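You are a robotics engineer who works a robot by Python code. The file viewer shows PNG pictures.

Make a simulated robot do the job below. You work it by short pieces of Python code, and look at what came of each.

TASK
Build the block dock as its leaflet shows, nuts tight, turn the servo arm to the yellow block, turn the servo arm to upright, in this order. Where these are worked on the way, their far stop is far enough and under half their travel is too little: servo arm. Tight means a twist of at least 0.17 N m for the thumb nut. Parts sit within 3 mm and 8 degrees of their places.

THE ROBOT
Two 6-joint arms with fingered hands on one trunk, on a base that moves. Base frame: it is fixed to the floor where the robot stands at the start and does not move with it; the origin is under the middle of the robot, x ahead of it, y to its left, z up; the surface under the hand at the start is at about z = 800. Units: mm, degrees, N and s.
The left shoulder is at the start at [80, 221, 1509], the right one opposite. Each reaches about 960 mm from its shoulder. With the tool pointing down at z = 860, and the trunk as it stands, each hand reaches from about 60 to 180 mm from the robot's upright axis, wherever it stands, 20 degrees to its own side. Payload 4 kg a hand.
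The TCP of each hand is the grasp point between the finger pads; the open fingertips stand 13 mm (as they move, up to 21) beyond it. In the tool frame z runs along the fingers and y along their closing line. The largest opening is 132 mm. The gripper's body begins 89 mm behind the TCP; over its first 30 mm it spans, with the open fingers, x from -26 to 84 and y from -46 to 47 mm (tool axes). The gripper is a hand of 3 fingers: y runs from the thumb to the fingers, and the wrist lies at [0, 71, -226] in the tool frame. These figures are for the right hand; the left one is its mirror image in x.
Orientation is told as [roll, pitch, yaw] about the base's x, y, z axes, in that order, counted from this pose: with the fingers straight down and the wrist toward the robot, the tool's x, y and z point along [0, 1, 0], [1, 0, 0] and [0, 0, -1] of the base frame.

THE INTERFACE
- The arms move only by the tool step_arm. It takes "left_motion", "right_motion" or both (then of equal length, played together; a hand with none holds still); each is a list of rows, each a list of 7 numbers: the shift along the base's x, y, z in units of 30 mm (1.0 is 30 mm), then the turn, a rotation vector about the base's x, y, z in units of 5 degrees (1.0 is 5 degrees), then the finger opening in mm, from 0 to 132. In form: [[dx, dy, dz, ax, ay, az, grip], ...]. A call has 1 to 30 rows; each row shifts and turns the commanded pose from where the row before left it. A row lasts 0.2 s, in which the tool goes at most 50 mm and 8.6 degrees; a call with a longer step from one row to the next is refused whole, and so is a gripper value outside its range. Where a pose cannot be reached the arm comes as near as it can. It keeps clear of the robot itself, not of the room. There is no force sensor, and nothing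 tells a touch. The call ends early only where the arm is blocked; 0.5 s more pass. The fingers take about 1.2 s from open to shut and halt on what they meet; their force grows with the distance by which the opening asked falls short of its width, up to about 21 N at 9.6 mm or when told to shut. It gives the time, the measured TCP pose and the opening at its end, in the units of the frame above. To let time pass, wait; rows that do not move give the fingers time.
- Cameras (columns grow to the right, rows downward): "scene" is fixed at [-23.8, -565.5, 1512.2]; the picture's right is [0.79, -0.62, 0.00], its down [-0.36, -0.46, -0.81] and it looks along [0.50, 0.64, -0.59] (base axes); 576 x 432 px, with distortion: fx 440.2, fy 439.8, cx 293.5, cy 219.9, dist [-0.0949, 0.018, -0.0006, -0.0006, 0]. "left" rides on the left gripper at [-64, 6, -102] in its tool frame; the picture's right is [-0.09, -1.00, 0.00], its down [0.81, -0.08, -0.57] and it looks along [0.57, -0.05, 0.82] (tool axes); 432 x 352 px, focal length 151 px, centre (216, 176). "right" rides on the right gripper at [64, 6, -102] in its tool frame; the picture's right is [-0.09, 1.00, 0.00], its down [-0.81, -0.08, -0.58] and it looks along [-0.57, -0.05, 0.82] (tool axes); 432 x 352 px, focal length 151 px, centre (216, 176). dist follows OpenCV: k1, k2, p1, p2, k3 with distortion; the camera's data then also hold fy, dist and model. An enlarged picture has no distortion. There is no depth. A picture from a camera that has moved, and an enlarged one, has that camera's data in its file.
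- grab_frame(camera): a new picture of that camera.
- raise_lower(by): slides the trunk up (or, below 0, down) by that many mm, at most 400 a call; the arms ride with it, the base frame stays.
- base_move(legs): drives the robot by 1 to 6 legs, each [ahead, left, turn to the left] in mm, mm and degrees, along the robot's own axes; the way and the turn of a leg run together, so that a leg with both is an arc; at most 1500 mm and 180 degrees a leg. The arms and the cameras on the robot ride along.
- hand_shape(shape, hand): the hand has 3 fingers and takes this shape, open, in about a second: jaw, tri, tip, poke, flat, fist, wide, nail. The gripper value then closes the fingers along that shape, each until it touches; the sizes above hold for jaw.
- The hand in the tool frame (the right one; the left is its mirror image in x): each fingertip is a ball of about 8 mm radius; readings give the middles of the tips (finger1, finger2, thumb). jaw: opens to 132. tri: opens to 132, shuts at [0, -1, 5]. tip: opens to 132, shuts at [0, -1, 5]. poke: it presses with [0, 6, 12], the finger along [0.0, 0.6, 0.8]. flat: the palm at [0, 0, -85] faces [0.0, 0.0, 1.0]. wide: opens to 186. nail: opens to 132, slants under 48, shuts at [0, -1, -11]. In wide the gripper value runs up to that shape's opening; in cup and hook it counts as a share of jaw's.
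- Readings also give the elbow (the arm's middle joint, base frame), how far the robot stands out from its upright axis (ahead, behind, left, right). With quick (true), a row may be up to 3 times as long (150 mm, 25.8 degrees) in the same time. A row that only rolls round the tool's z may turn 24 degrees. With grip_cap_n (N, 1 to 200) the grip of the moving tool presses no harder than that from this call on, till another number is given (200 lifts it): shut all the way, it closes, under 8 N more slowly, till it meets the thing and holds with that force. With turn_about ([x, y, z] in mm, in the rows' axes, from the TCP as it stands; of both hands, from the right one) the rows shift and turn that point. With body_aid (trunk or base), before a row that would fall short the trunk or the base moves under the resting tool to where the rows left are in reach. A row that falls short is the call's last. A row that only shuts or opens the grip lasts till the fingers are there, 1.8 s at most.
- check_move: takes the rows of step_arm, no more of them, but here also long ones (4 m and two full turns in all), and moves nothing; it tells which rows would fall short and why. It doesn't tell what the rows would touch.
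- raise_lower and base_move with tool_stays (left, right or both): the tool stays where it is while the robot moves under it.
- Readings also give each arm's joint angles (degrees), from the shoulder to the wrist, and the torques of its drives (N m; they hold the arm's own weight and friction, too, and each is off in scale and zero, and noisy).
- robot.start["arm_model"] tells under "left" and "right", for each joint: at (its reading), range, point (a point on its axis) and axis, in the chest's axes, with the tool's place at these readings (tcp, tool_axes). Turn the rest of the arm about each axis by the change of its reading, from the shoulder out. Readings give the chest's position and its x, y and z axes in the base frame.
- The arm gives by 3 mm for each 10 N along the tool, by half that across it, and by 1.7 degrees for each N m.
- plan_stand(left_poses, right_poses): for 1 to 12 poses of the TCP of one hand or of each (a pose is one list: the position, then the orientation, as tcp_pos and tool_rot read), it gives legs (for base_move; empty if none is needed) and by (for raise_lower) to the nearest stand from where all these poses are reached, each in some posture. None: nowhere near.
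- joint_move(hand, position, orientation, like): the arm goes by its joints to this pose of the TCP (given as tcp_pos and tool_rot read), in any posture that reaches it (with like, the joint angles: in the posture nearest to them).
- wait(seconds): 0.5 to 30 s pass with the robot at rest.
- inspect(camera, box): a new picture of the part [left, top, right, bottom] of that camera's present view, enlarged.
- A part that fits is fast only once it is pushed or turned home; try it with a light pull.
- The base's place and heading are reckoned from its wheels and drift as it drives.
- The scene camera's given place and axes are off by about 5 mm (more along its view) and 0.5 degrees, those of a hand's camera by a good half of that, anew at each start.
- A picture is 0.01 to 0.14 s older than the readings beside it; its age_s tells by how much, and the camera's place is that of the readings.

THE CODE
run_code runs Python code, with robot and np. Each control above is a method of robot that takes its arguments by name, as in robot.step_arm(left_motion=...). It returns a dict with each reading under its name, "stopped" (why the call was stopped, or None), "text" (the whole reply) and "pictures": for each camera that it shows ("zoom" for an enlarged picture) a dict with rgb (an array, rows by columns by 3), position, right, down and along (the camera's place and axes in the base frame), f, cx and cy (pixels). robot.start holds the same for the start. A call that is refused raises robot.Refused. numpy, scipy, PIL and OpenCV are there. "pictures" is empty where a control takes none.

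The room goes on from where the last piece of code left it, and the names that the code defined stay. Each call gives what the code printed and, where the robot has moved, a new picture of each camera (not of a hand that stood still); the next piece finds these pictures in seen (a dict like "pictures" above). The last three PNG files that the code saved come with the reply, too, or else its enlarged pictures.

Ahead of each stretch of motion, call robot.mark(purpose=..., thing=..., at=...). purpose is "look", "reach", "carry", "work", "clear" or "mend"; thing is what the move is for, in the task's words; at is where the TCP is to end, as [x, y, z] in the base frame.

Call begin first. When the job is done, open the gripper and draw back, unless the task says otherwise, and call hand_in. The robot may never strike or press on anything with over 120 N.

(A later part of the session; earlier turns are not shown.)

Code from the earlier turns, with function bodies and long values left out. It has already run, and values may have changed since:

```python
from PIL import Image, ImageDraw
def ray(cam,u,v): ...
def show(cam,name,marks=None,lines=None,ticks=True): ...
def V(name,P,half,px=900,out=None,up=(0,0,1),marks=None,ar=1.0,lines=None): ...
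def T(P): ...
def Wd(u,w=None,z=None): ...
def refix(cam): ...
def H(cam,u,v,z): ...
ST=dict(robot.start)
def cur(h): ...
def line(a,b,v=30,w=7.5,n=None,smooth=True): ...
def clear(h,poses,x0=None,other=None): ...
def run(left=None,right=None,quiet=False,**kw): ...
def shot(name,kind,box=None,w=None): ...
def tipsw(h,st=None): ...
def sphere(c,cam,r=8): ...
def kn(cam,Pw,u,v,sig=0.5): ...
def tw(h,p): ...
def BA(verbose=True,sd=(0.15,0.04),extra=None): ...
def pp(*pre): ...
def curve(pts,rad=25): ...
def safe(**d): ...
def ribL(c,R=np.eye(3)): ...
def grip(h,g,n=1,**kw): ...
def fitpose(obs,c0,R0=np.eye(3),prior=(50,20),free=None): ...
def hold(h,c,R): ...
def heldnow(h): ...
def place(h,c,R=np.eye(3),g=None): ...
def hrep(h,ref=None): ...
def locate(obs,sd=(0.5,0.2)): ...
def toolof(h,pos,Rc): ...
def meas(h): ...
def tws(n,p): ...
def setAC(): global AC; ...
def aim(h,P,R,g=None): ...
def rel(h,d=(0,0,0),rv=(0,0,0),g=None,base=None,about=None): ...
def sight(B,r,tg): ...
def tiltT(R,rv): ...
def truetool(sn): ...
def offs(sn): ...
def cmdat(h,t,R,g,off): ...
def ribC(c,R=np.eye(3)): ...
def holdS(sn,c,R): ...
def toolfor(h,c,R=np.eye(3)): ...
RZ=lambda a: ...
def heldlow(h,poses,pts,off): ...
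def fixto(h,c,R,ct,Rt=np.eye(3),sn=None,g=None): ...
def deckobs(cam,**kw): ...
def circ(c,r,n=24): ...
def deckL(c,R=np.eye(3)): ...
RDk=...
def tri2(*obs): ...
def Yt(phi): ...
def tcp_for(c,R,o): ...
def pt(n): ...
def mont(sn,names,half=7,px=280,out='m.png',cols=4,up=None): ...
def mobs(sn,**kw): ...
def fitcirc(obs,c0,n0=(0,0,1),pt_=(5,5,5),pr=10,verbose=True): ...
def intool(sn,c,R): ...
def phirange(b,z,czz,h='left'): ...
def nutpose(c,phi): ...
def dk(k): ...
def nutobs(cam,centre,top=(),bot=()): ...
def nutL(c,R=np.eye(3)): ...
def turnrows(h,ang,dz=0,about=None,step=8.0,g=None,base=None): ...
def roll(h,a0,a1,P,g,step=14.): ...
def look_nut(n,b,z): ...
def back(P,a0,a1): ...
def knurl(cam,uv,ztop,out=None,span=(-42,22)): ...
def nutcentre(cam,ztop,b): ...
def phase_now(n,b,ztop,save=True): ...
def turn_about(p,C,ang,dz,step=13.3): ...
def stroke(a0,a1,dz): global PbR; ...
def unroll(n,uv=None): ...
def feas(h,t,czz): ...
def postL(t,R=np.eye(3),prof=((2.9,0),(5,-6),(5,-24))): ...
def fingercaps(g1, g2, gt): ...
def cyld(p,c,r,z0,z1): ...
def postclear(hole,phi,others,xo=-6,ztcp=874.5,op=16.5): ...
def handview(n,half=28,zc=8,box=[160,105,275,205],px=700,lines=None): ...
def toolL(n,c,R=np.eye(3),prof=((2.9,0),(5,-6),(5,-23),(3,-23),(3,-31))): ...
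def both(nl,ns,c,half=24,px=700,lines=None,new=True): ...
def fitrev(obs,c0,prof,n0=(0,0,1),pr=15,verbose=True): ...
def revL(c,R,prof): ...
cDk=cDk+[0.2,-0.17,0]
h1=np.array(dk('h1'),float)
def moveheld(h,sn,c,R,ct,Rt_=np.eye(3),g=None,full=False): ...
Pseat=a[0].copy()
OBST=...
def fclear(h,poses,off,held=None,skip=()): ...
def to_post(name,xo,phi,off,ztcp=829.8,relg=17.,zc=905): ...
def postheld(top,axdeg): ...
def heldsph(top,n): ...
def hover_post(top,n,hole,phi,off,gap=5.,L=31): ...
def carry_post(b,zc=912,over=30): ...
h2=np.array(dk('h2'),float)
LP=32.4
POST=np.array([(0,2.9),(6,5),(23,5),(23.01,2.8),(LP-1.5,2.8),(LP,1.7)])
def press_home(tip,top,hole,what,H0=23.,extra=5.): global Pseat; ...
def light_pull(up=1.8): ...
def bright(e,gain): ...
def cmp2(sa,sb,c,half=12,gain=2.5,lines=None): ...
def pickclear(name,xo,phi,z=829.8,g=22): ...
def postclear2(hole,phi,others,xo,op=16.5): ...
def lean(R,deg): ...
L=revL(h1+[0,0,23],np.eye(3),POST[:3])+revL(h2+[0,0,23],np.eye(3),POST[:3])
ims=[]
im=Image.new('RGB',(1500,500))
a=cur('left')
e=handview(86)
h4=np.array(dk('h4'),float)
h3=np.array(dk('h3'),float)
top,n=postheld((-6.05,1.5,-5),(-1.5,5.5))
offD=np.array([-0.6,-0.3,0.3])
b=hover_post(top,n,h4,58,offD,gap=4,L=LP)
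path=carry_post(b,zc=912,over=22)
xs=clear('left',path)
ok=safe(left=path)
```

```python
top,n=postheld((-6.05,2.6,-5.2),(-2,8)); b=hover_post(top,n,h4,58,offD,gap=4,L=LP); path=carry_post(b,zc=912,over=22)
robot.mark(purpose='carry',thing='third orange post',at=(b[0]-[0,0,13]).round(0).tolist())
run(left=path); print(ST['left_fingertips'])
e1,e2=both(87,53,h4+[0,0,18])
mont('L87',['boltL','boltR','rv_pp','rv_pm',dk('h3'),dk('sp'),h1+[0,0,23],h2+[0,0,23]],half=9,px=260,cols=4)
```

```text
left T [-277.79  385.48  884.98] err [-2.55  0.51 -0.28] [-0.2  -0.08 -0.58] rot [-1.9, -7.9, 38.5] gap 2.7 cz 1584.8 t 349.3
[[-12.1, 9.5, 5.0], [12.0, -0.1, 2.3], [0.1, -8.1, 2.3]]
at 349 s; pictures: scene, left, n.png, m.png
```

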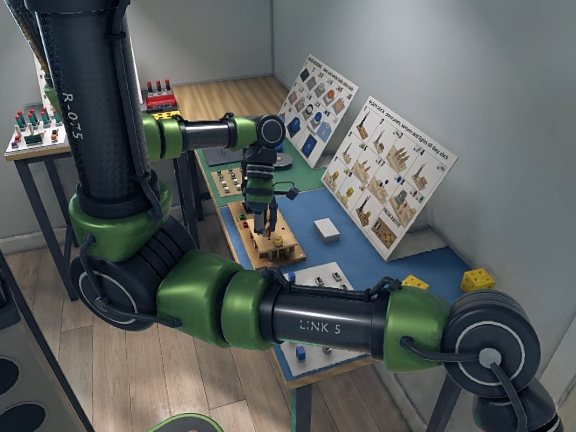

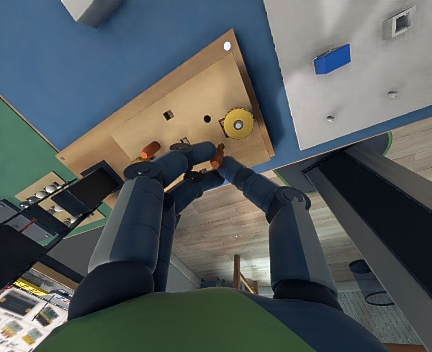

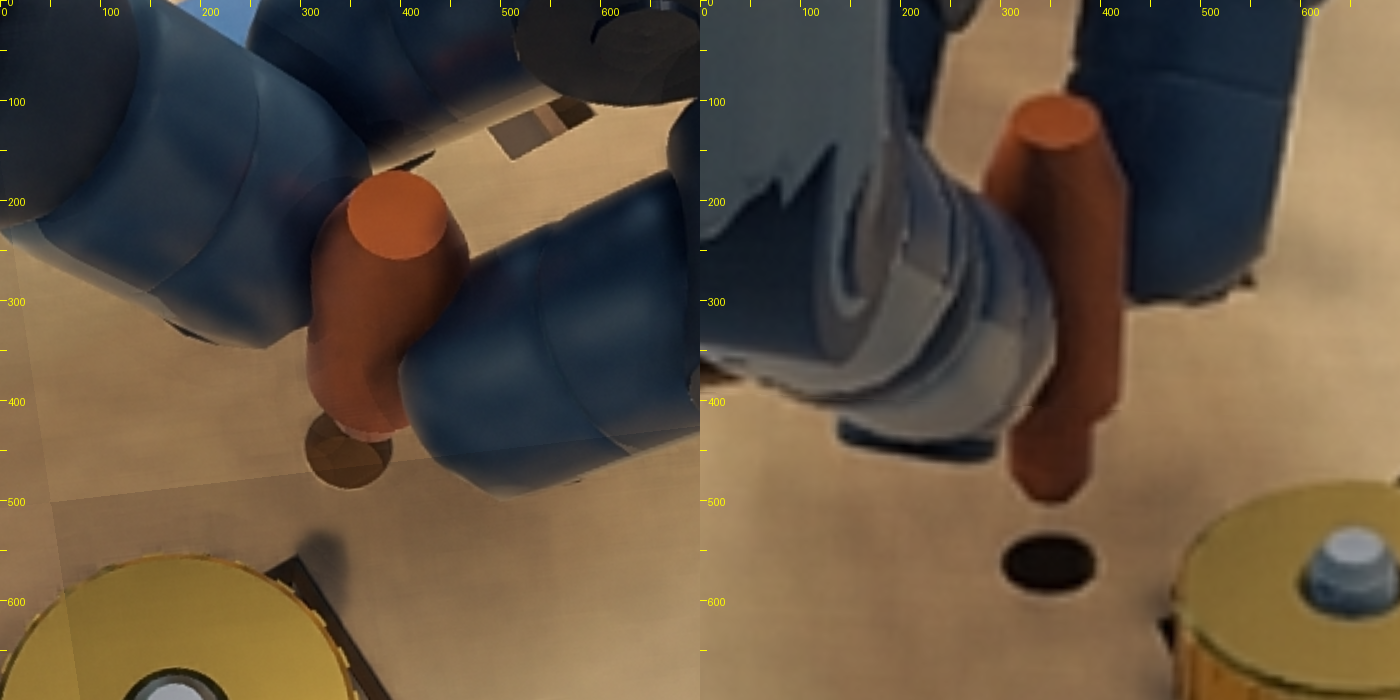

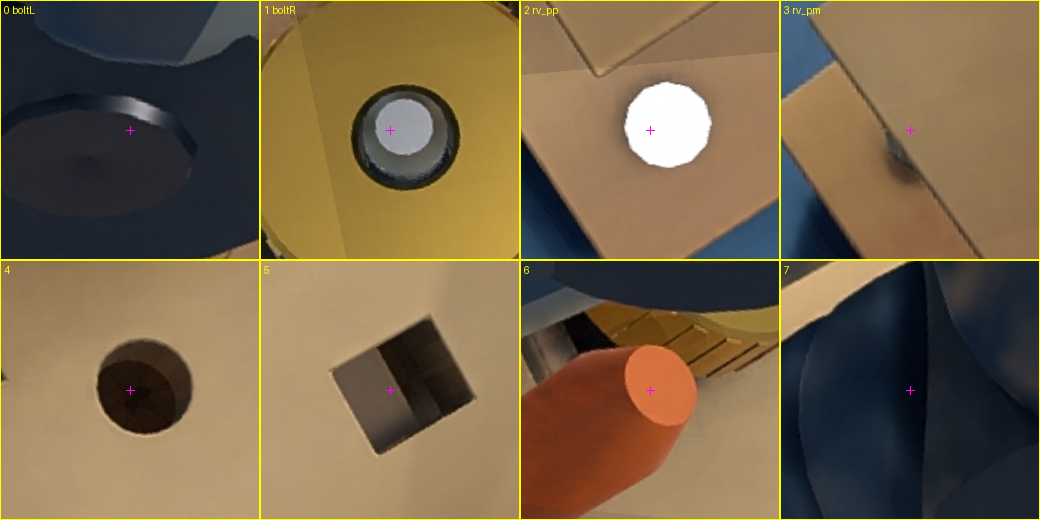

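```python
locate(mobs('L87',c1=(404,126),c2=(668,125),c4=(145,386),c5=(404,385),c6=(661,385))+[(e1,349,449,h4)],sd=(1.5,0.2)); o87=offs('L87')
obs=[(e1,397,214,0),(e2,356,121,0),(e1,307,365,(6,23)),(e1,310,290,(6,23)),(e1,469,255,(3,23)),(e1,368,442,(20,LP)),(e2,309,450,(23.1,30)),(e2,392,450,(23.1,30)),(e2,350,503,(28,LP)),(e2,423,380,(6,23)),(e2,429,200,(6,23))]
cP,RP=fitrev(obs,h4+[0,0,36],POST); intool('L87',cP,RP); tip=cP-LP*RP[:,2]; print('tip-hole',(tip-h4).round(2))
print('scene hole',(H(e2,349,564,h4[2])-h4).round(2))
```

```text
located L87 [ 0.78 -0.1  -0.4  -0.04  0.03  0.22] res [0.07, 0.06, 0.03, 0.03, 0.13, 0.3]
L87 true TCP [-276.87  385.27  885.18] off [-1.63  0.31 -0.08] rot off [-0.31 -0.18 -0.74]
top [-274.75  391.13  892.08] tilt [-0.3  2. ] tip [-275.88  390.98  859.7 ] sd [0.1  0.1  0.17 0.27 0.3 ] rms 0.39
in tool [-6.28  2.28 -6.46] axis [-3.1  6.1]
tip-hole [-1.58  0.36  4.83]
scene hole [ 0.73 -0.27  0.  ]
at 349 s; pictures: none, as the robot has not moved
```

```python
h4[2]=854.5; h3[2]=854.5
a=cur('left'); b=moveheld('left','L87',tip,RP,h4+[0.15,-0.1,1.3])
run(left=line(a,b,n=2))
e1,e2=both(88,54,h4+[0,0,16],lines=revL(h4+[0,0,1.3+LP],np.eye(3),POST[[0,2,5]]))
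mont('L88',['boltR','rv_pp',dk('h3'),dk('sp'),h1+[0,0,23]],half=9,px=260,cols=5)
```

```text
left T [-276.76  385.42  882.29] err [-2.37  1.04  1.02] [ 0.1   0.18 -0.69] rot [-3.3, -6.7, 38.8] gap 2.7 cz 1584.8 t 350.1
at 350 s; pictures: scene, left, n.png, m.png
```

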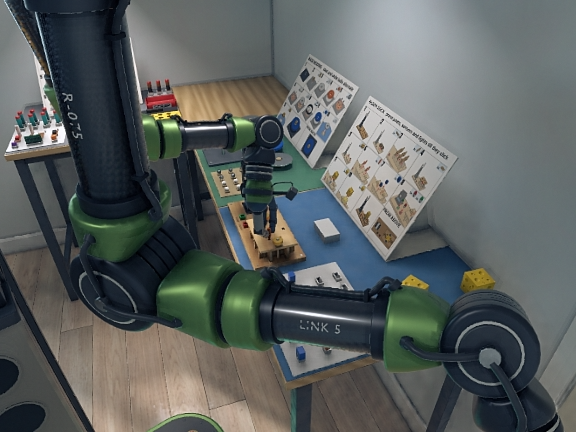

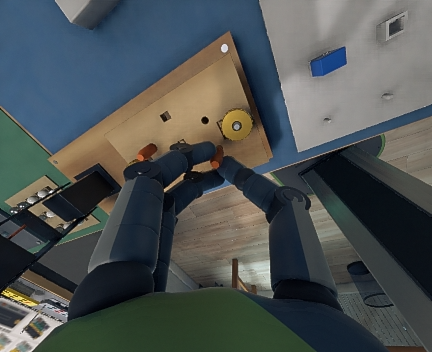

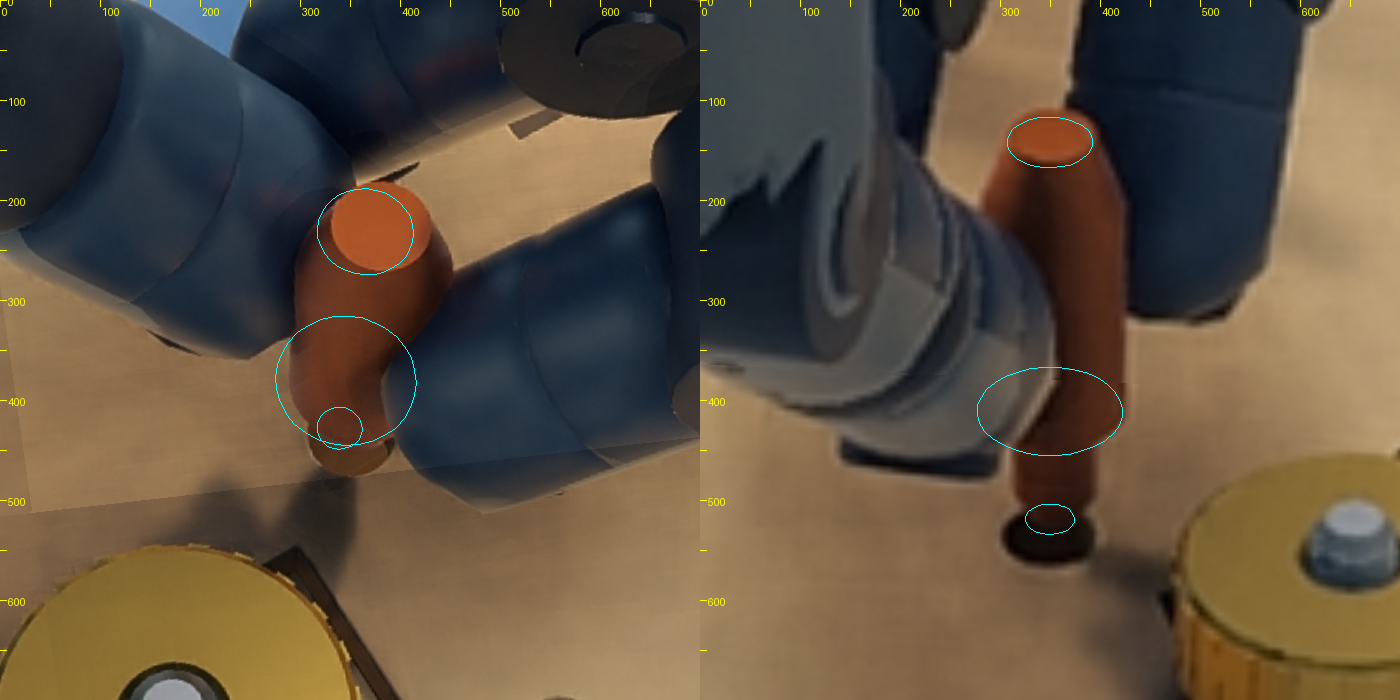

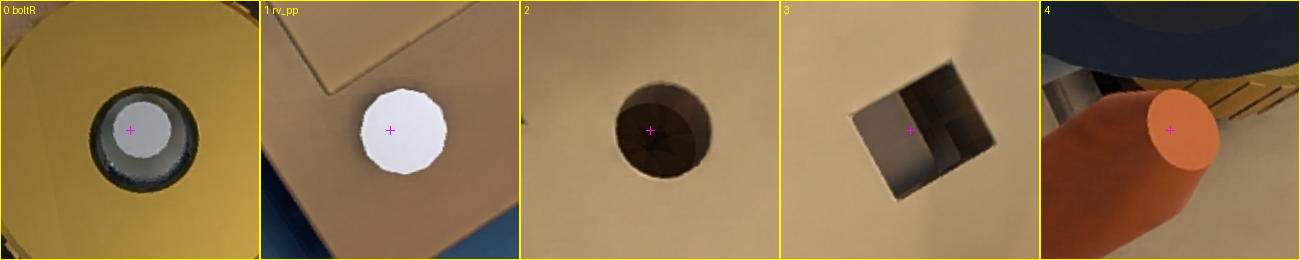

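```python
locate(mobs('L88',c0=(142,129),c1=(404,131),c2=(663,130),c3=(924,130),c4=(1184,129)),sd=(1.5,0.2)); o88=offs('L88')
obs=[(e1,382,225,0),(e2,351,134,0),(e1,290,370,(6,23)),(e1,295,290,(6,23)),(e1,453,268,(3,23)),(e1,350,450,(20,LP)),(e2,314,480,(23.1,30)),(e2,397,480,(23.1,30)),(e2,427,380,(6,23)),(e2,427,210,(6,23))]
cP,RP=fitrev(obs,h4+[0,0,34],POST); intool('L88',cP,RP); tip=cP-LP*RP[:,2]; print('tip-hole',(tip-h4).round(2))
if np.abs((tip-h4)[:2]).max()<1.0:
    press_home(tip,cP,h4,'third orange post',extra=6)
    e1,e2=both(89,55,h4+[0,0,12],lines=revL(h4+[0,0,23],np.eye(3),POST[[0,2]]))
```

```text
located L88 [ 0.77 -0.08  0.4   0.01  0.02  0.08] res [0.03, 0.01, 0.05, 0.03, 0.06]
L88 true TCP [-276.12  384.97  881.81] off [-1.74  0.59  0.53] rot off [ 0.08  0.12 -0.74]
top [-274.23  390.8   889.05] tilt [0.2 0.4] tip [-274.47  390.88  856.65] sd [0.11 0.1  0.21 0.29 0.34] rms 0.68
in tool [-6.33  2.35 -6.66] axis [-3.4  6.1]
tip-hole [-0.17  0.27  2.15]
left T [-272.65  383.31  866.93] err [ 1.59 -0.85  3.2 ] [ 0.21  0.21 -0.88] rot [-3.4, -6.6, 38.5] gap 0.0 cz 1584.3 t 351.8
[[-11.9, -0.1, 1.3], [12.0, -5.7, 0.5], [-0.5, -0.6, 0.2]] [1.36, 10.75, 0.55, 5.55, -1.17, 0.64, -0.22]
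at 352 s; pictures: scene, left, n.png
```

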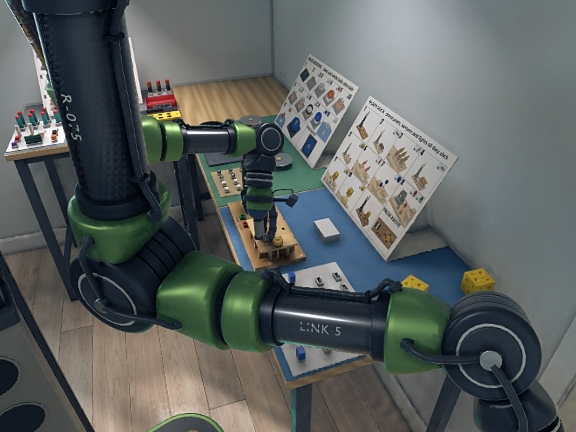

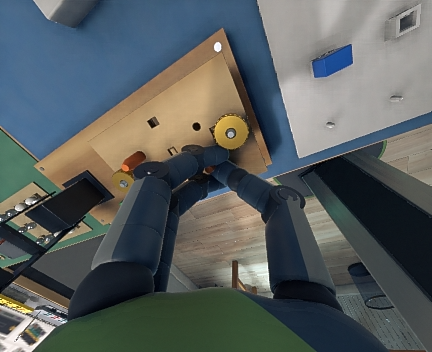

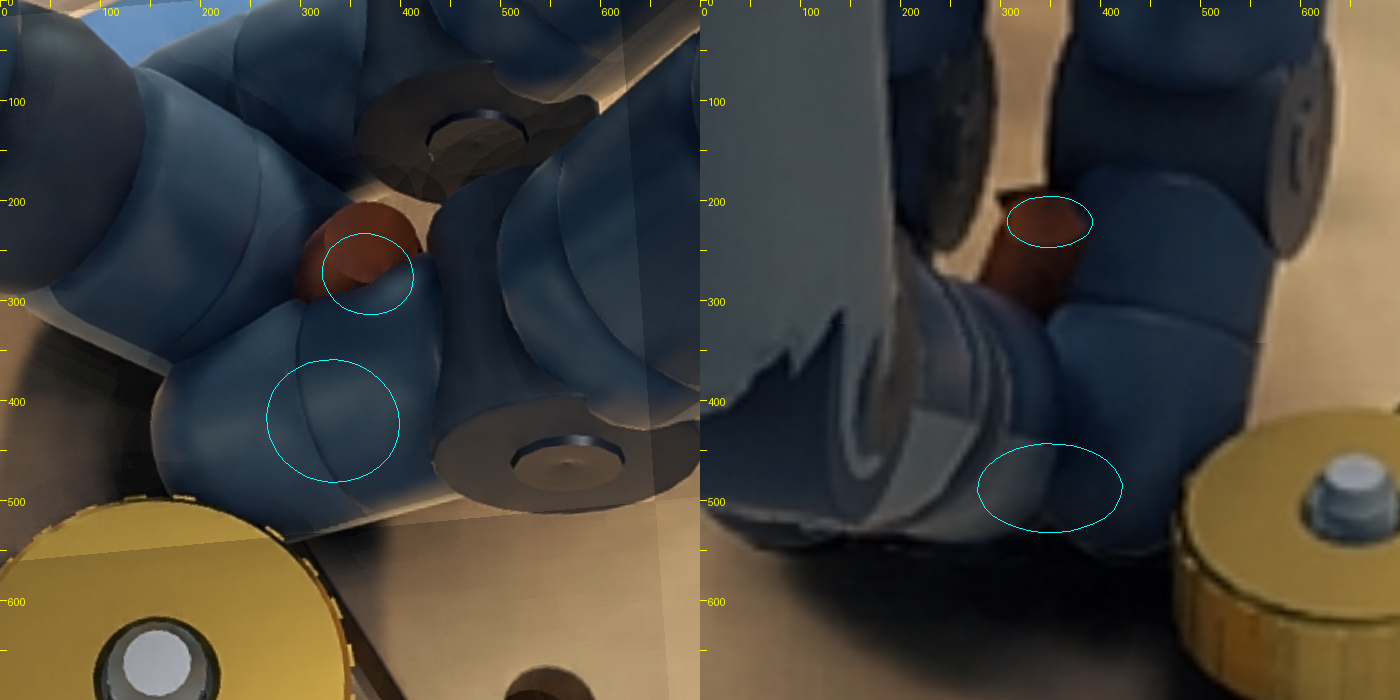

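```python
a=cur('left')
robot.mark(purpose='mend',thing='third orange post',at=(Pseat+[0,0,1.5]).round(0).tolist())
run(left=[(Pseat-[0,0,2],a[1],8.),(Pseat-[0,0,1],a[1],19.),(Pseat+[0,0,1.5],a[1],19.)]); print(ST['left_fingertips'],ST['left_joint torques'])
e1,e2=both(90,56,h4+[0,0,12],lines=revL(h4+[0,0,23],np.eye(3),POST[[0,2]]))
mont('L90',['boltR','rv_pp',dk('h3'),dk('sp'),h1+[0,0,23],h4+[0,0,23]],half=7,px=260,cols=6)
```

```text
left T [-275.    383.86  873.07] err [-0.76 -0.3   1.84] [ 0.1  -0.02 -0.67] rot [-3.5, -6.5, 38.7] gap 19.5 cz 1584.9 t 353.2
[[-11.3, 17.0, 5.5], [11.6, 16.5, 5.0], [-0.4, -18.4, 4.6]] [0.08, 11.14, 0.87, 6.24, -0.18, 0.04, -0.39]
at 353 s; pictures: scene, left, n.png, m.png
```

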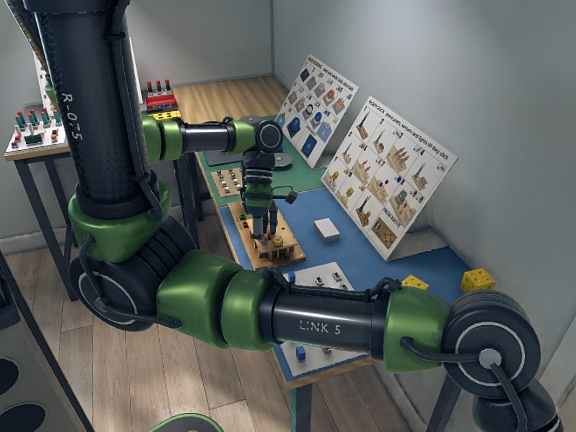

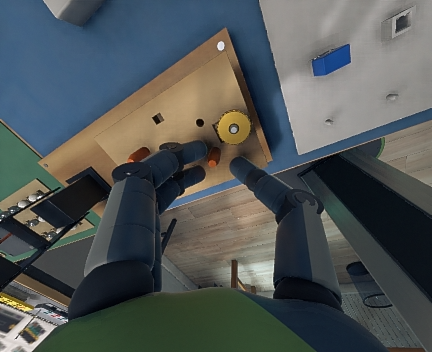

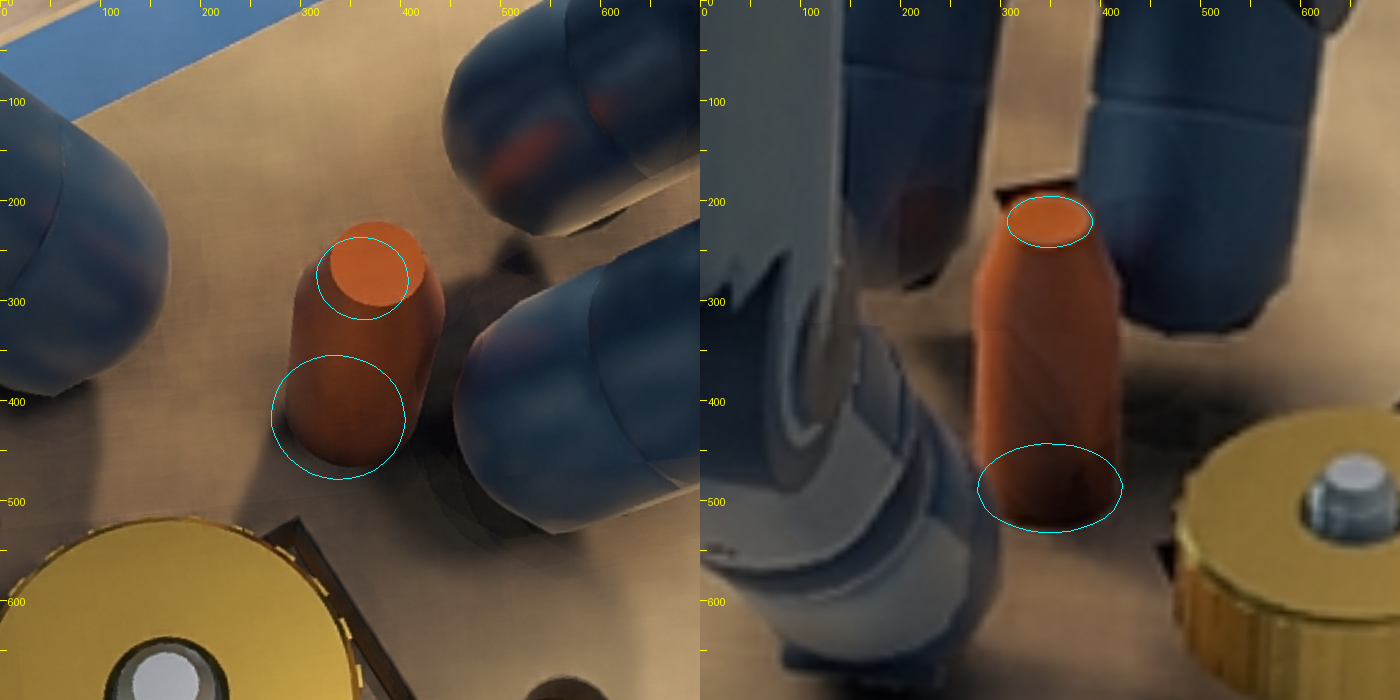

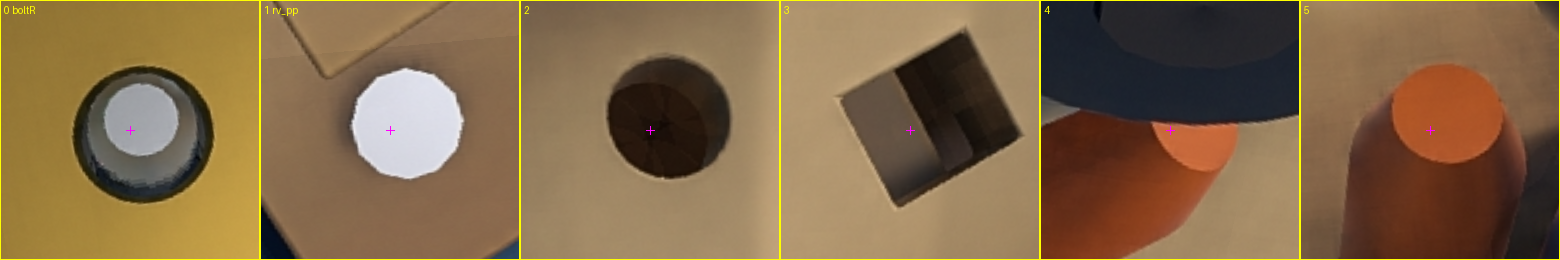

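```python
locate(mobs('L90',c0=(141,119),c1=(407,123),c2=(669,118),c3=(930,118)),sd=(1.5,0.2)); o90=offs('L90')
c_,u_,v_,_n=mobs('L90',c5=(1448,113))[0]
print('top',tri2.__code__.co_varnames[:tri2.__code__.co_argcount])
def tri_(*ob):
    A=np.zeros((3,3)); b=np.zeros(3)
    for c,u,v in ob:
        c=refix(c); p=T(c['position']); d=T(ray(c,u,v)); d/=np.linalg.norm(d); M=np.eye(3)-np.outer(d,d); A+=M; b+=M@p
    x=np.linalg.solve(A,b); res=[]
    for c,u,v in ob:
        c=refix(c); p=T(c['position']); d=T(ray(c,u,v)); d/=np.linalg.norm(d); res.append(round(float(np.linalg.norm(np.cross(x-p,d))),2))
    print(x.round(2),res); return x
t4=tri_((c_,u_,v_),(e2,349,216))
P,Rt=truetool('L90'); q=Rt.T@(Wd(h4+[0,0,14.5])-P); print('post in tool',q.round(2))
a=cur('left'); b=(a[0]+Rt@(q-np.array([-6,0.3,4.6])),a[1],19.)
print(T(b[0]-Pseat).round(2))
```

```text
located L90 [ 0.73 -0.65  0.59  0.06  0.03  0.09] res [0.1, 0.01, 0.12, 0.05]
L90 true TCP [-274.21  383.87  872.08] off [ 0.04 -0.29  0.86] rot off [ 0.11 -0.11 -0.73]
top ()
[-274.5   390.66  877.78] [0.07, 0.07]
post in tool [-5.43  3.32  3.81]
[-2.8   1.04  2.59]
at 353 s; pictures: none, as the robot has not moved
```

```python
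b=(b[0]+Wd([0.4,0,0]),b[1],19.); Pseat=b[0].copy()
run(left=[b,(b[0],b[1],0.),(b[0],b[1],0.)],grip_cap_n=12); print(ST['left_fingertips'],ST['left_joint torques'])
shot('S57','scene',[235,190,320,280])
run(left=[(b[0]+[0,0,1.5],b[1],0.)]); print(ST['left_fingertips'],ST['left_joint torques'])
e1,e2=both(91,58,h4+[0,0,12],lines=revL(t4,np.eye(3),POST[[0,2]]))
```

```text
left T [-276.2   385.46  872.74] err [0.44 0.26 0.42] [ 0.15  0.16 -0.55] rot [-3.3, -6.6, 38.6] gap 3.2 cz 1584.0 t 355.1
[[-11.7, 9.8, 6.3], [11.1, 2.9, 2.3], [-0.4, -10.7, 3.1]] [-0.62, 13.19, 0.78, 6.81, 0.22, -0.31, -0.44]
left T [-276.73  386.02  873.26] err [-0.09  0.81 -0.56] [ 0.25  0.16 -0.69] rot [-3.3, -6.6, 38.6] gap 2.4 cz 1584.0 t 355.9
[[-11.7, 9.8, 6.3], [11.1, 2.9, 2.3], [-0.4, -10.7, 3.1]] [0.24, 11.77, 0.02, 7.98, 0.04, -0.71, -0.31]
at 356 s; pictures: scene, left, n.png
```

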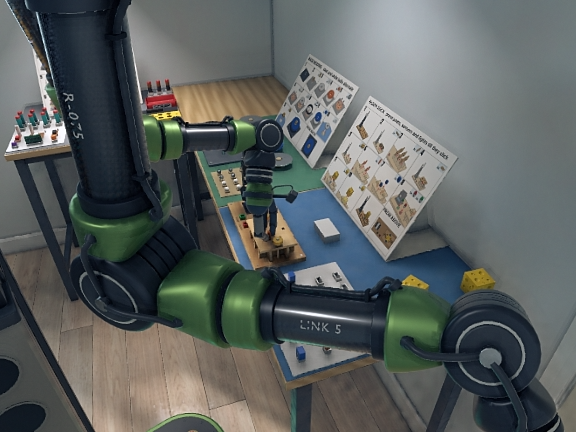

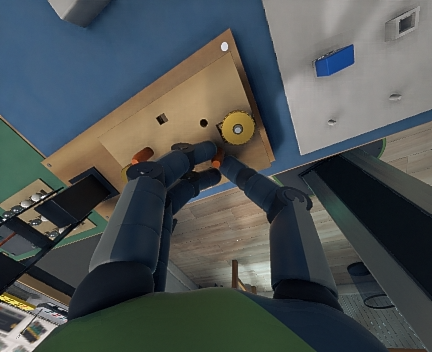

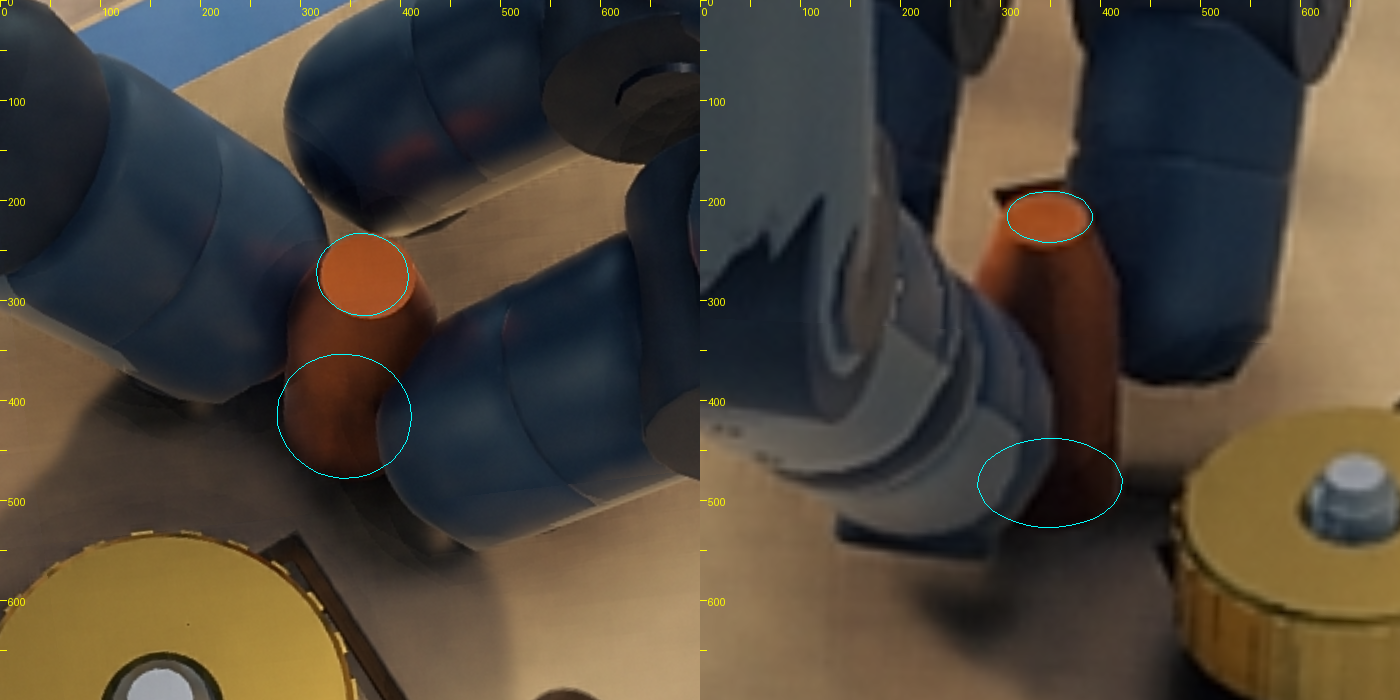

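```python
OBST['P_h4']=(h4,5,855,877.8); h4[2]=854.78; h3[2]=854.7
print(' '.join('%d:%.0f'%(ph,pickclear('pin4',6,ph)) for ph in range(65,145,5)))
p0,path=to_post('pin4',6,108,np.array([-0.8,0.2,0.0]),relg=18.)
print(np.array([T(p[0]) for p in path]).round(0)); xs=clear('left',path); c_=fclear('left',[p0]+path,np.array([-0.5,0.2,0.3])); ok=safe(left=[p0]+path); print(ok)
```

```text
65:33 70:35 75:36 80:34 85:32 90:29 95:25 100:22 105:19 110:16 115:14 120:13 125:12 130:12 135:9 140:6
[[-277.  385.  883.]
 [-275.  385.  902.]
 [-253.  388.  909.]
 [-227.  390.  909.]
 [-201.  392.  909.]
 [-176.  395.  909.]
 [-150.  397.  909.]
 [-125.  400.  909.]
 [ -99.  402.  908.]
 [ -74.  405.  904.]
 [ -49.  407.  899.]
 [ -24.  410.  892.]
 [   0.  412.  885.]
 [  25.  414.  877.]
 [  41.  416.  858.]
 [  41.  416.  839.]
 [  41.  416.  830.]]
left 17 rows {'servo': 91, 'leaf': 236, 'low': 816, 'arm': 189} end q [-47.  18.  46.  42. -41. 109.]  []
finger clearance (5.1, 'P_h4', 0)
True
at 356 s; pictures: scene
```

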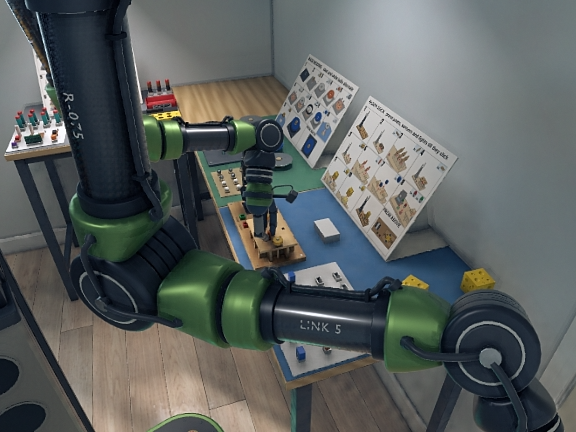

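```python
robot.mark(purpose='clear',thing='third orange post',at=path[1][0].round(0).tolist())
run(left=[p0],quiet=True)
robot.mark(purpose='reach',thing='fourth orange post',at=path[-1][0].round(0).tolist())
run(left=path); print(ST['left_fingertips'])
e=handview(92); show(e,'p.png',lines=toolL(92,np.array([6,-0.3,-4.8]))[:3])
shot('L93','left'); shot('S59','scene',[235,190,320,280])
L=revL(h1+[0,0,23],np.eye(3),POST[[0,2]])+revL(h2+[0,0,23],np.eye(3),POST[[0,2]])+revL(t4,np.eye(3),POST[[0,2]])
show(V('S59',Wd(cDk+[0,0,8]),50,1100,None,ar=0.8),'n.png',lines=L)
```

```text
left T [ 39.61 415.94 829.92] err [-1.87  0.02  0.12] [-0.14  0.18 -0.71] rot [0.1, -0.2, 88.4] gap 21.5 cz 1583.8 t 361.0
[[-12.7, 17.8, 6.0], [12.3, 19.0, 4.5], [-0.1, -20.8, 4.4]]
at 361 s; pictures: scene, left, p.png, n.png
```

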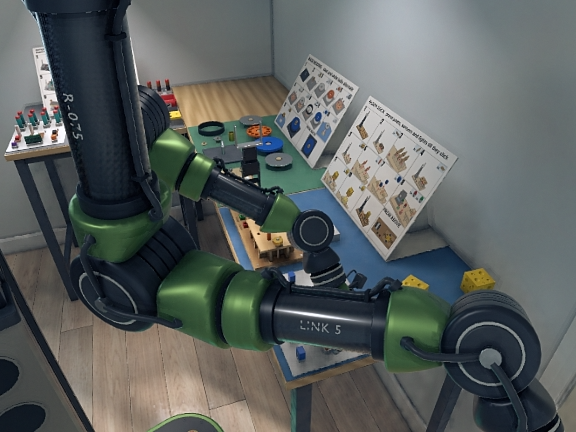

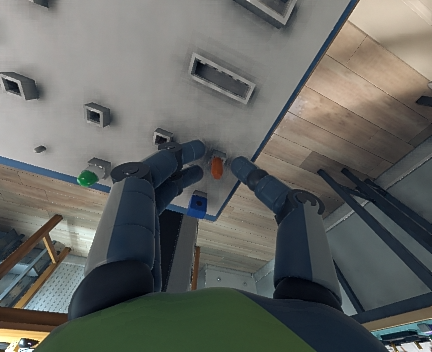

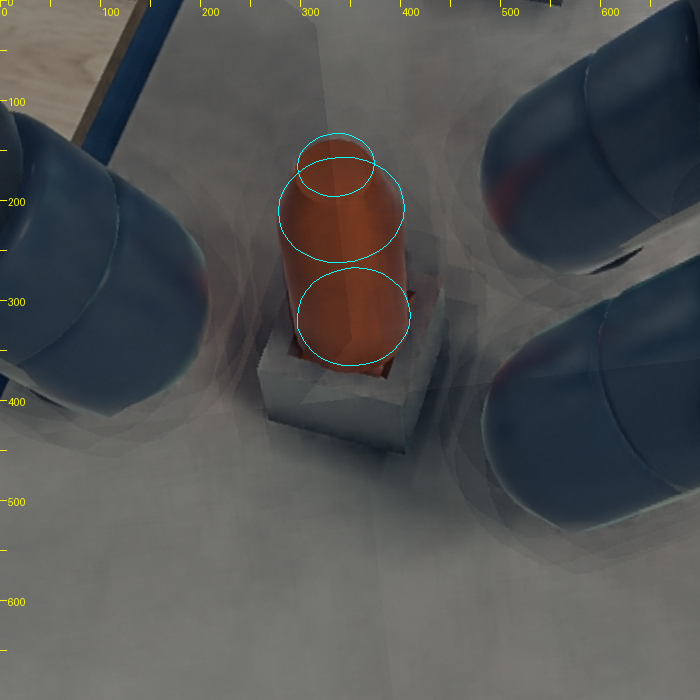

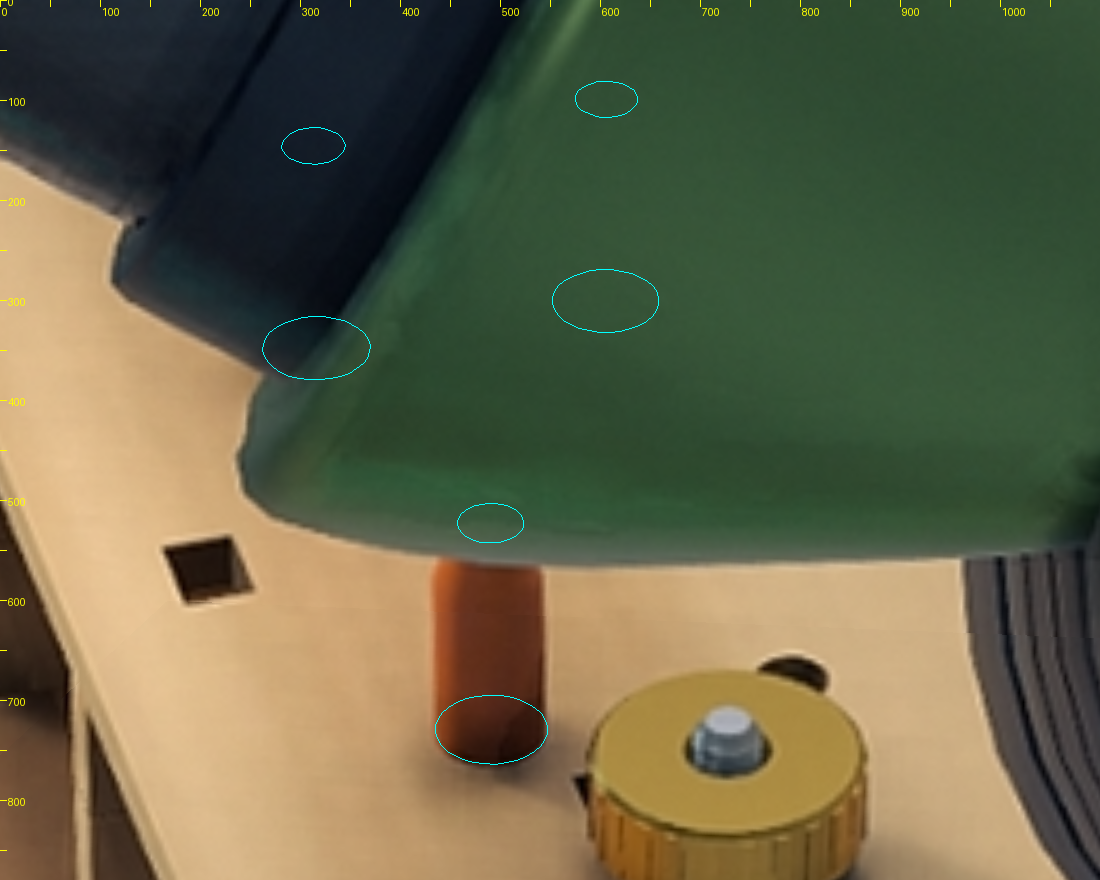

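```python
a=cur('left'); a=(a[0]-a[1]@np.array([0.4,0,0]),a[1],22.)
r=run(left=[a,(a[0],a[1],0.),(a[0],a[1],0.)],grip_cap_n=17,quiet=True); print(ST['left_finger_gap'],ST['left_fingertips'])
e=handview(94); show(e,'p.png',lines=toolL(94,np.array([6,-0.3,-4.8]))[:3])
del OBST['pin4']
top,n=postheld((6.2,2.0,-5.2),(1.5,5.5)); offD=np.array([-0.6,0.2,0.4])
b=hover_post(top,n,h3,113,offD,gap=4,L=LP); path=carry_post(b,zc=918,over=14)
print(np.array([T(p[0]) for p in path]).round(0)); xs=clear('left',path); c_=fclear('left',path,offD,heldsph(top,n)); ok=safe(left=path); print(ok)
```

```text
3.5 [[-11.9, 0.3, 2.4], [11.4, 9.2, 5.4], [0.1, -8.3, 1.4]]
[[  41.  416.  836.]
 [  41.  416.  845.]
 [  35.  416.  875.]
 [  19.  417.  898.]
 [  -7.  418.  909.]
 [ -35.  418.  911.]
 [ -63.  419.  912.]
 [ -92.  420.  913.]
 [-120.  421.  914.]
 [-148.  421.  915.]
 [-176.  422.  917.]
 [-205.  423.  918.]
 [-233.  423.  919.]
 [-260.  424.  912.]
 [-271.  424.  894.]
 [-275.  425.  885.]]
left 16 rows {'servo': 92, 'leaf': 201, 'low': 822, 'arm': 189} end q [ -7.   8.  72.  35. -76.  94.]  []
finger clearance (7.3, 'P_h4', 14)
True
at 363 s; pictures: scene, left, p.png
```

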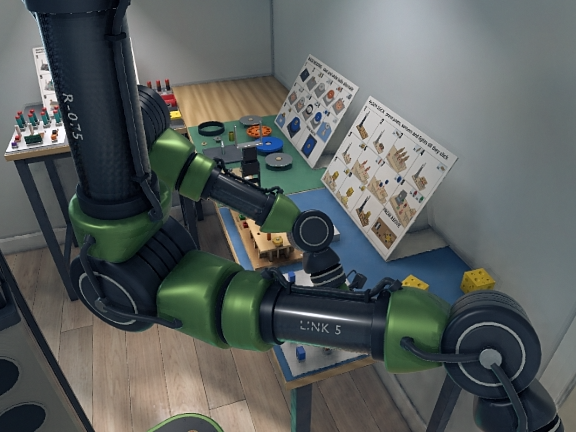

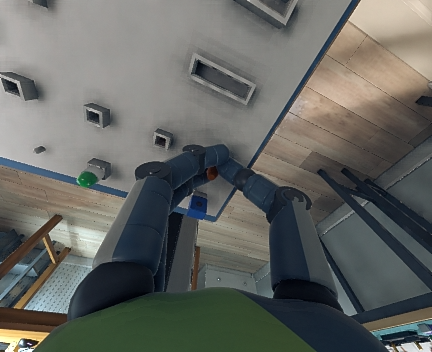

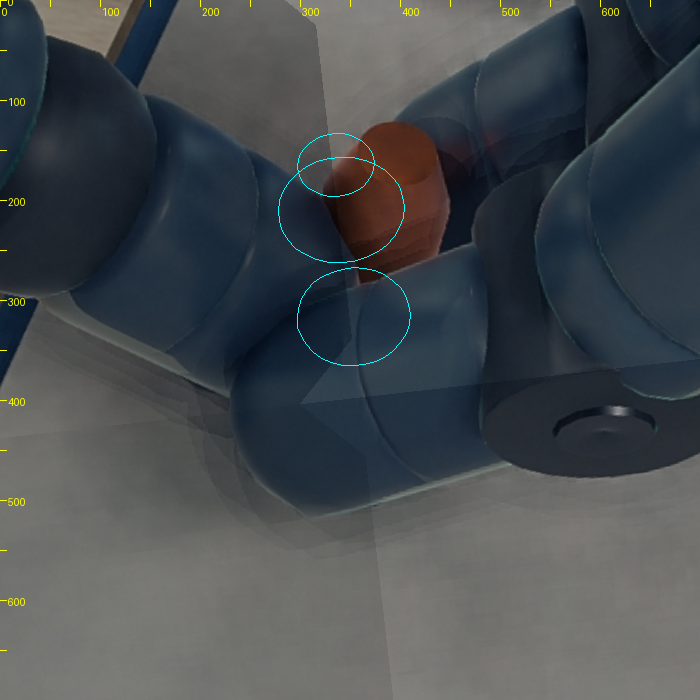

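```python
top,n=postheld((6.2,2.6,-5.6),(1.8,7.0)); b=hover_post(top,n,h3,113,offD,gap=4,L=LP); path=carry_post(b,zc=918,over=14)
robot.mark(purpose='carry',thing='fourth orange post',at=(b[0]-[0,0,13]).round(0).tolist())
run(left=path); print(ST['left_fingertips'])
e1,e2=both(95,60,h3+[0,0,18])
mont('L95',['boltL','boltR','rv_pp','rv_mp',t4,dk('sp'),h1+[0,0,23],h2+[0,0,23]],half=9,px=260,cols=4)
```

```text
left T [-275.05  424.81  886.46] err [-0.75  0.12  1.83] [-0.16  0.14 -0.69] rot [2.0, -7.1, 93.1] gap 3.0 cz 1584.7 t 366.3
[[-11.8, -0.5, 1.7], [11.8, 8.9, 5.0], [0.1, -8.3, 1.4]]
at 366 s; pictures: scene, left, n.png, m.png
```

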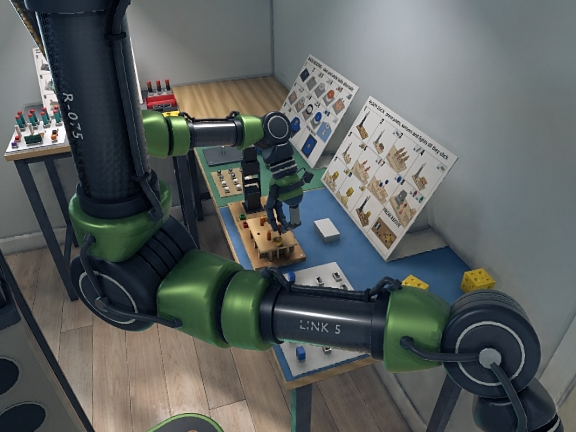

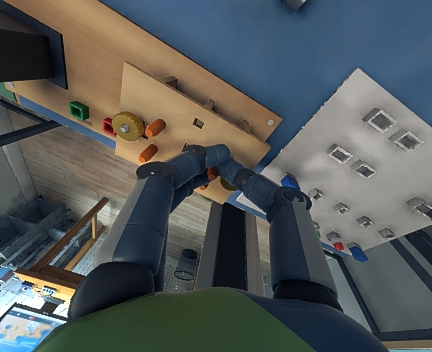

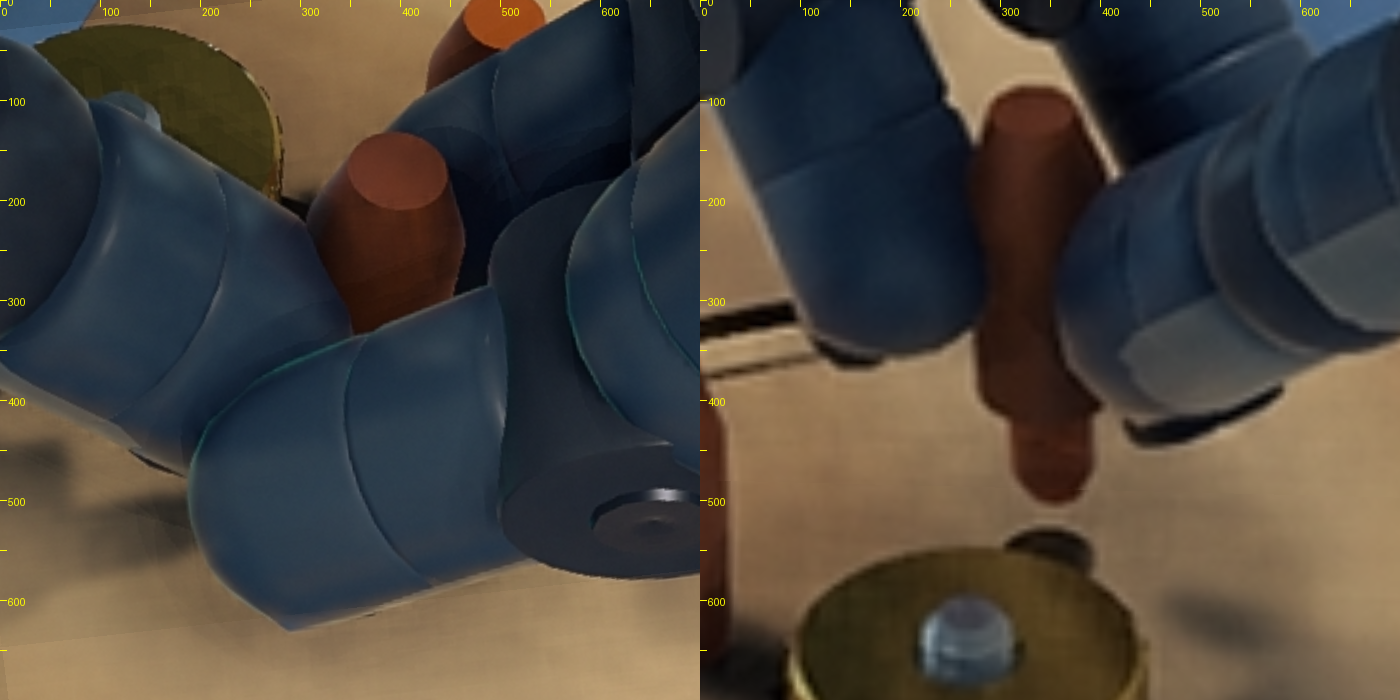

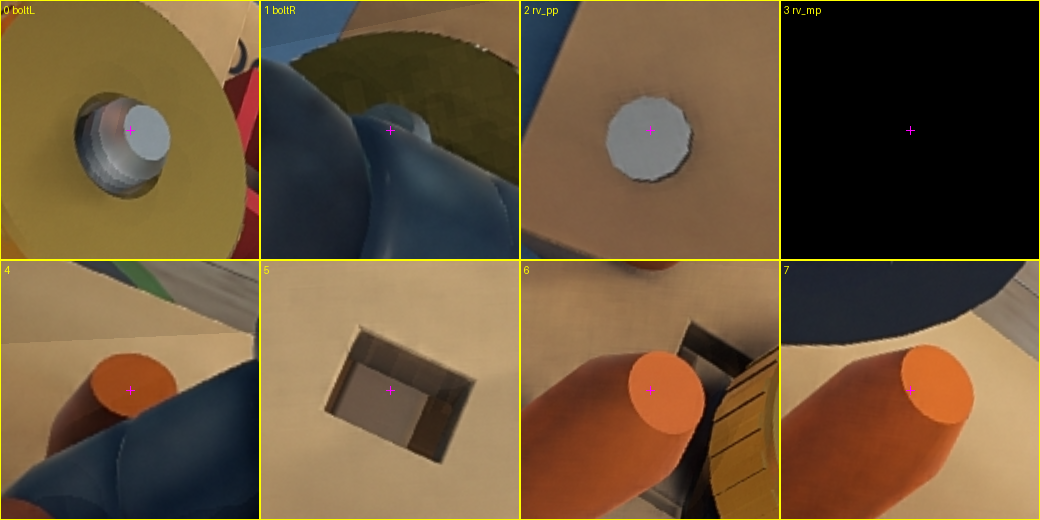

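```python
locate(mobs('L95',c0=(147,132),c2=(649,138),c4=(134,386),c5=(400,395),c6=(666,392)),sd=(1.5,0.2)); o95=offs('L95')
eS=V('S52',Wd((h1+h2)/2+[0,0,11]),24,1100,None,ar=0.8)
m=mobs('L95',c6=(666,392),c7=(937,385))
print('h1',h1+[0,0,23]); tri_(m[0][:3],(eS,858,165))
print('h2',h2+[0,0,23]); t2=tri_(m[1][:3],(eS,231,241))
obs=[(e1,398,171,0),(e2,331,111,0),(e1,465,240,(3,23)),(e1,457,280,(6,23)),(e1,306,215,(3,10)),(e2,310,440,(23.1,30)),(e2,394,440,(23.1,30)),(e2,355,505,(28,LP)),(e2,276,360,(6,23)),(e2,267,190,(3,23))]
cP,RP=fitrev(obs,h3+[0,0,36],POST); intool('L95',cP,RP); tip=cP-LP*RP[:,2]; print('tip-hole',(tip-h3).round(2))
print('scene hole',(H(e2,347,555,h3[2])-h3).round(2))
e=V('L95',Wd((h1+h2)/2+[0,0,8]),26,1000,'p.png',ar=0.8)
```

```text
located L95 [ 0.43 -0.25  1.66 -0.03 -0.06  0.16] res [0.04, 0.06, 0.13, 0.08, 0.09]
L95 true TCP [-274.55  424.13  884.98] off [-0.25 -0.56  0.35] rot off [-0.18  0.08 -0.85]
h1 [-334.68758792  418.62042373  877.5318163 ]
[-334.77  418.55  877.57] [0.02, 0.02]
h2 [-334.69216082  390.62062636  877.63824036]
[-335.07  390.44  878.55] [0.02, 0.02]
top [-275.32  417.96  892.3 ] tilt [ 2.1 -1. ] tip [-274.75  419.14  859.93] sd [0.09 0.13 0.17 0.47 0.67] rms 0.67
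in tool [ 5.66  3.91 -6.7 ] axis [3.5 8.8]
tip-hole [-0.46  0.52  5.23]
scene hole [-0.37 -0.1   0.  ]
at 366 s; pictures: p.png
```

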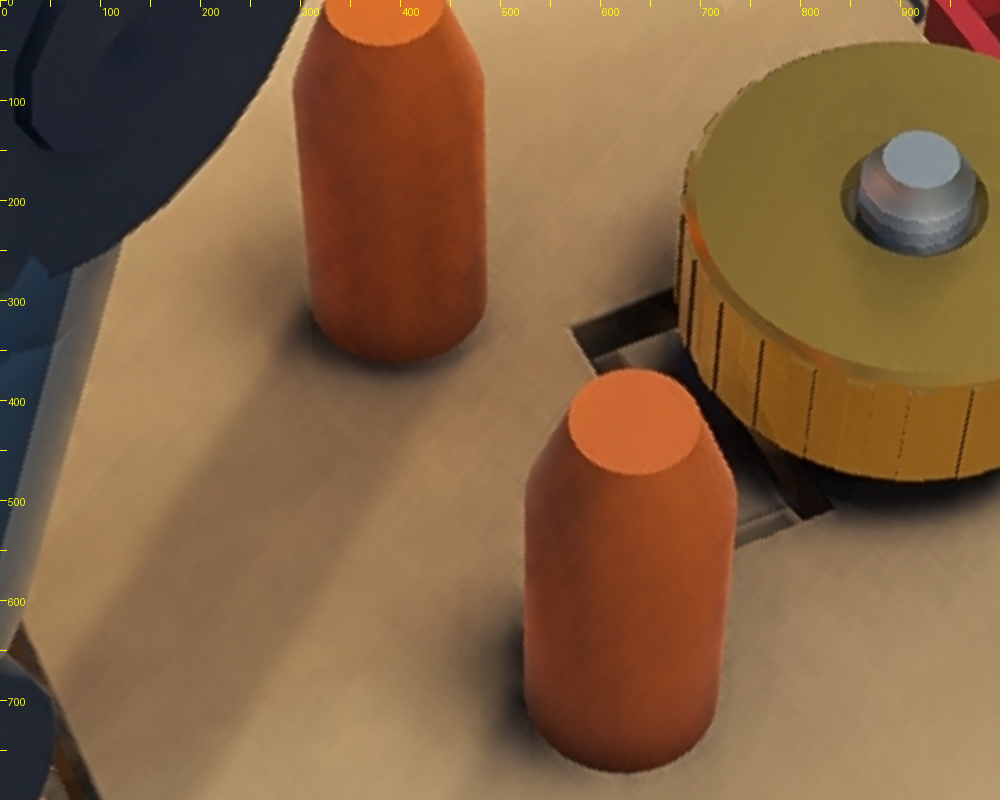

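```python
a=cur('left'); b=moveheld('left','L95',tip,RP,h3+[-0.1,-0.1,1.3])
run(left=line(a,b,n=2))
e1,e2=both(96,61,h3+[0,0,16],lines=revL(h3+[0,0,1.3+LP],np.eye(3),POST[[0,2,5]]))
mont('L96',['boltL','rv_pp',t4,dk('sp'),h1+[0,0,23]],half=9,px=260,cols=5)
```

```text
left T [-274.31  424.74  880.5 ] err [-0.81 -0.22 -0.01] [ 0.07  0.31 -0.72] rot [3.2, -8.9, 93.1] gap 2.9 cz 1584.7 t 367.4
at 367 s; pictures: scene, left, n.png, m.png
```

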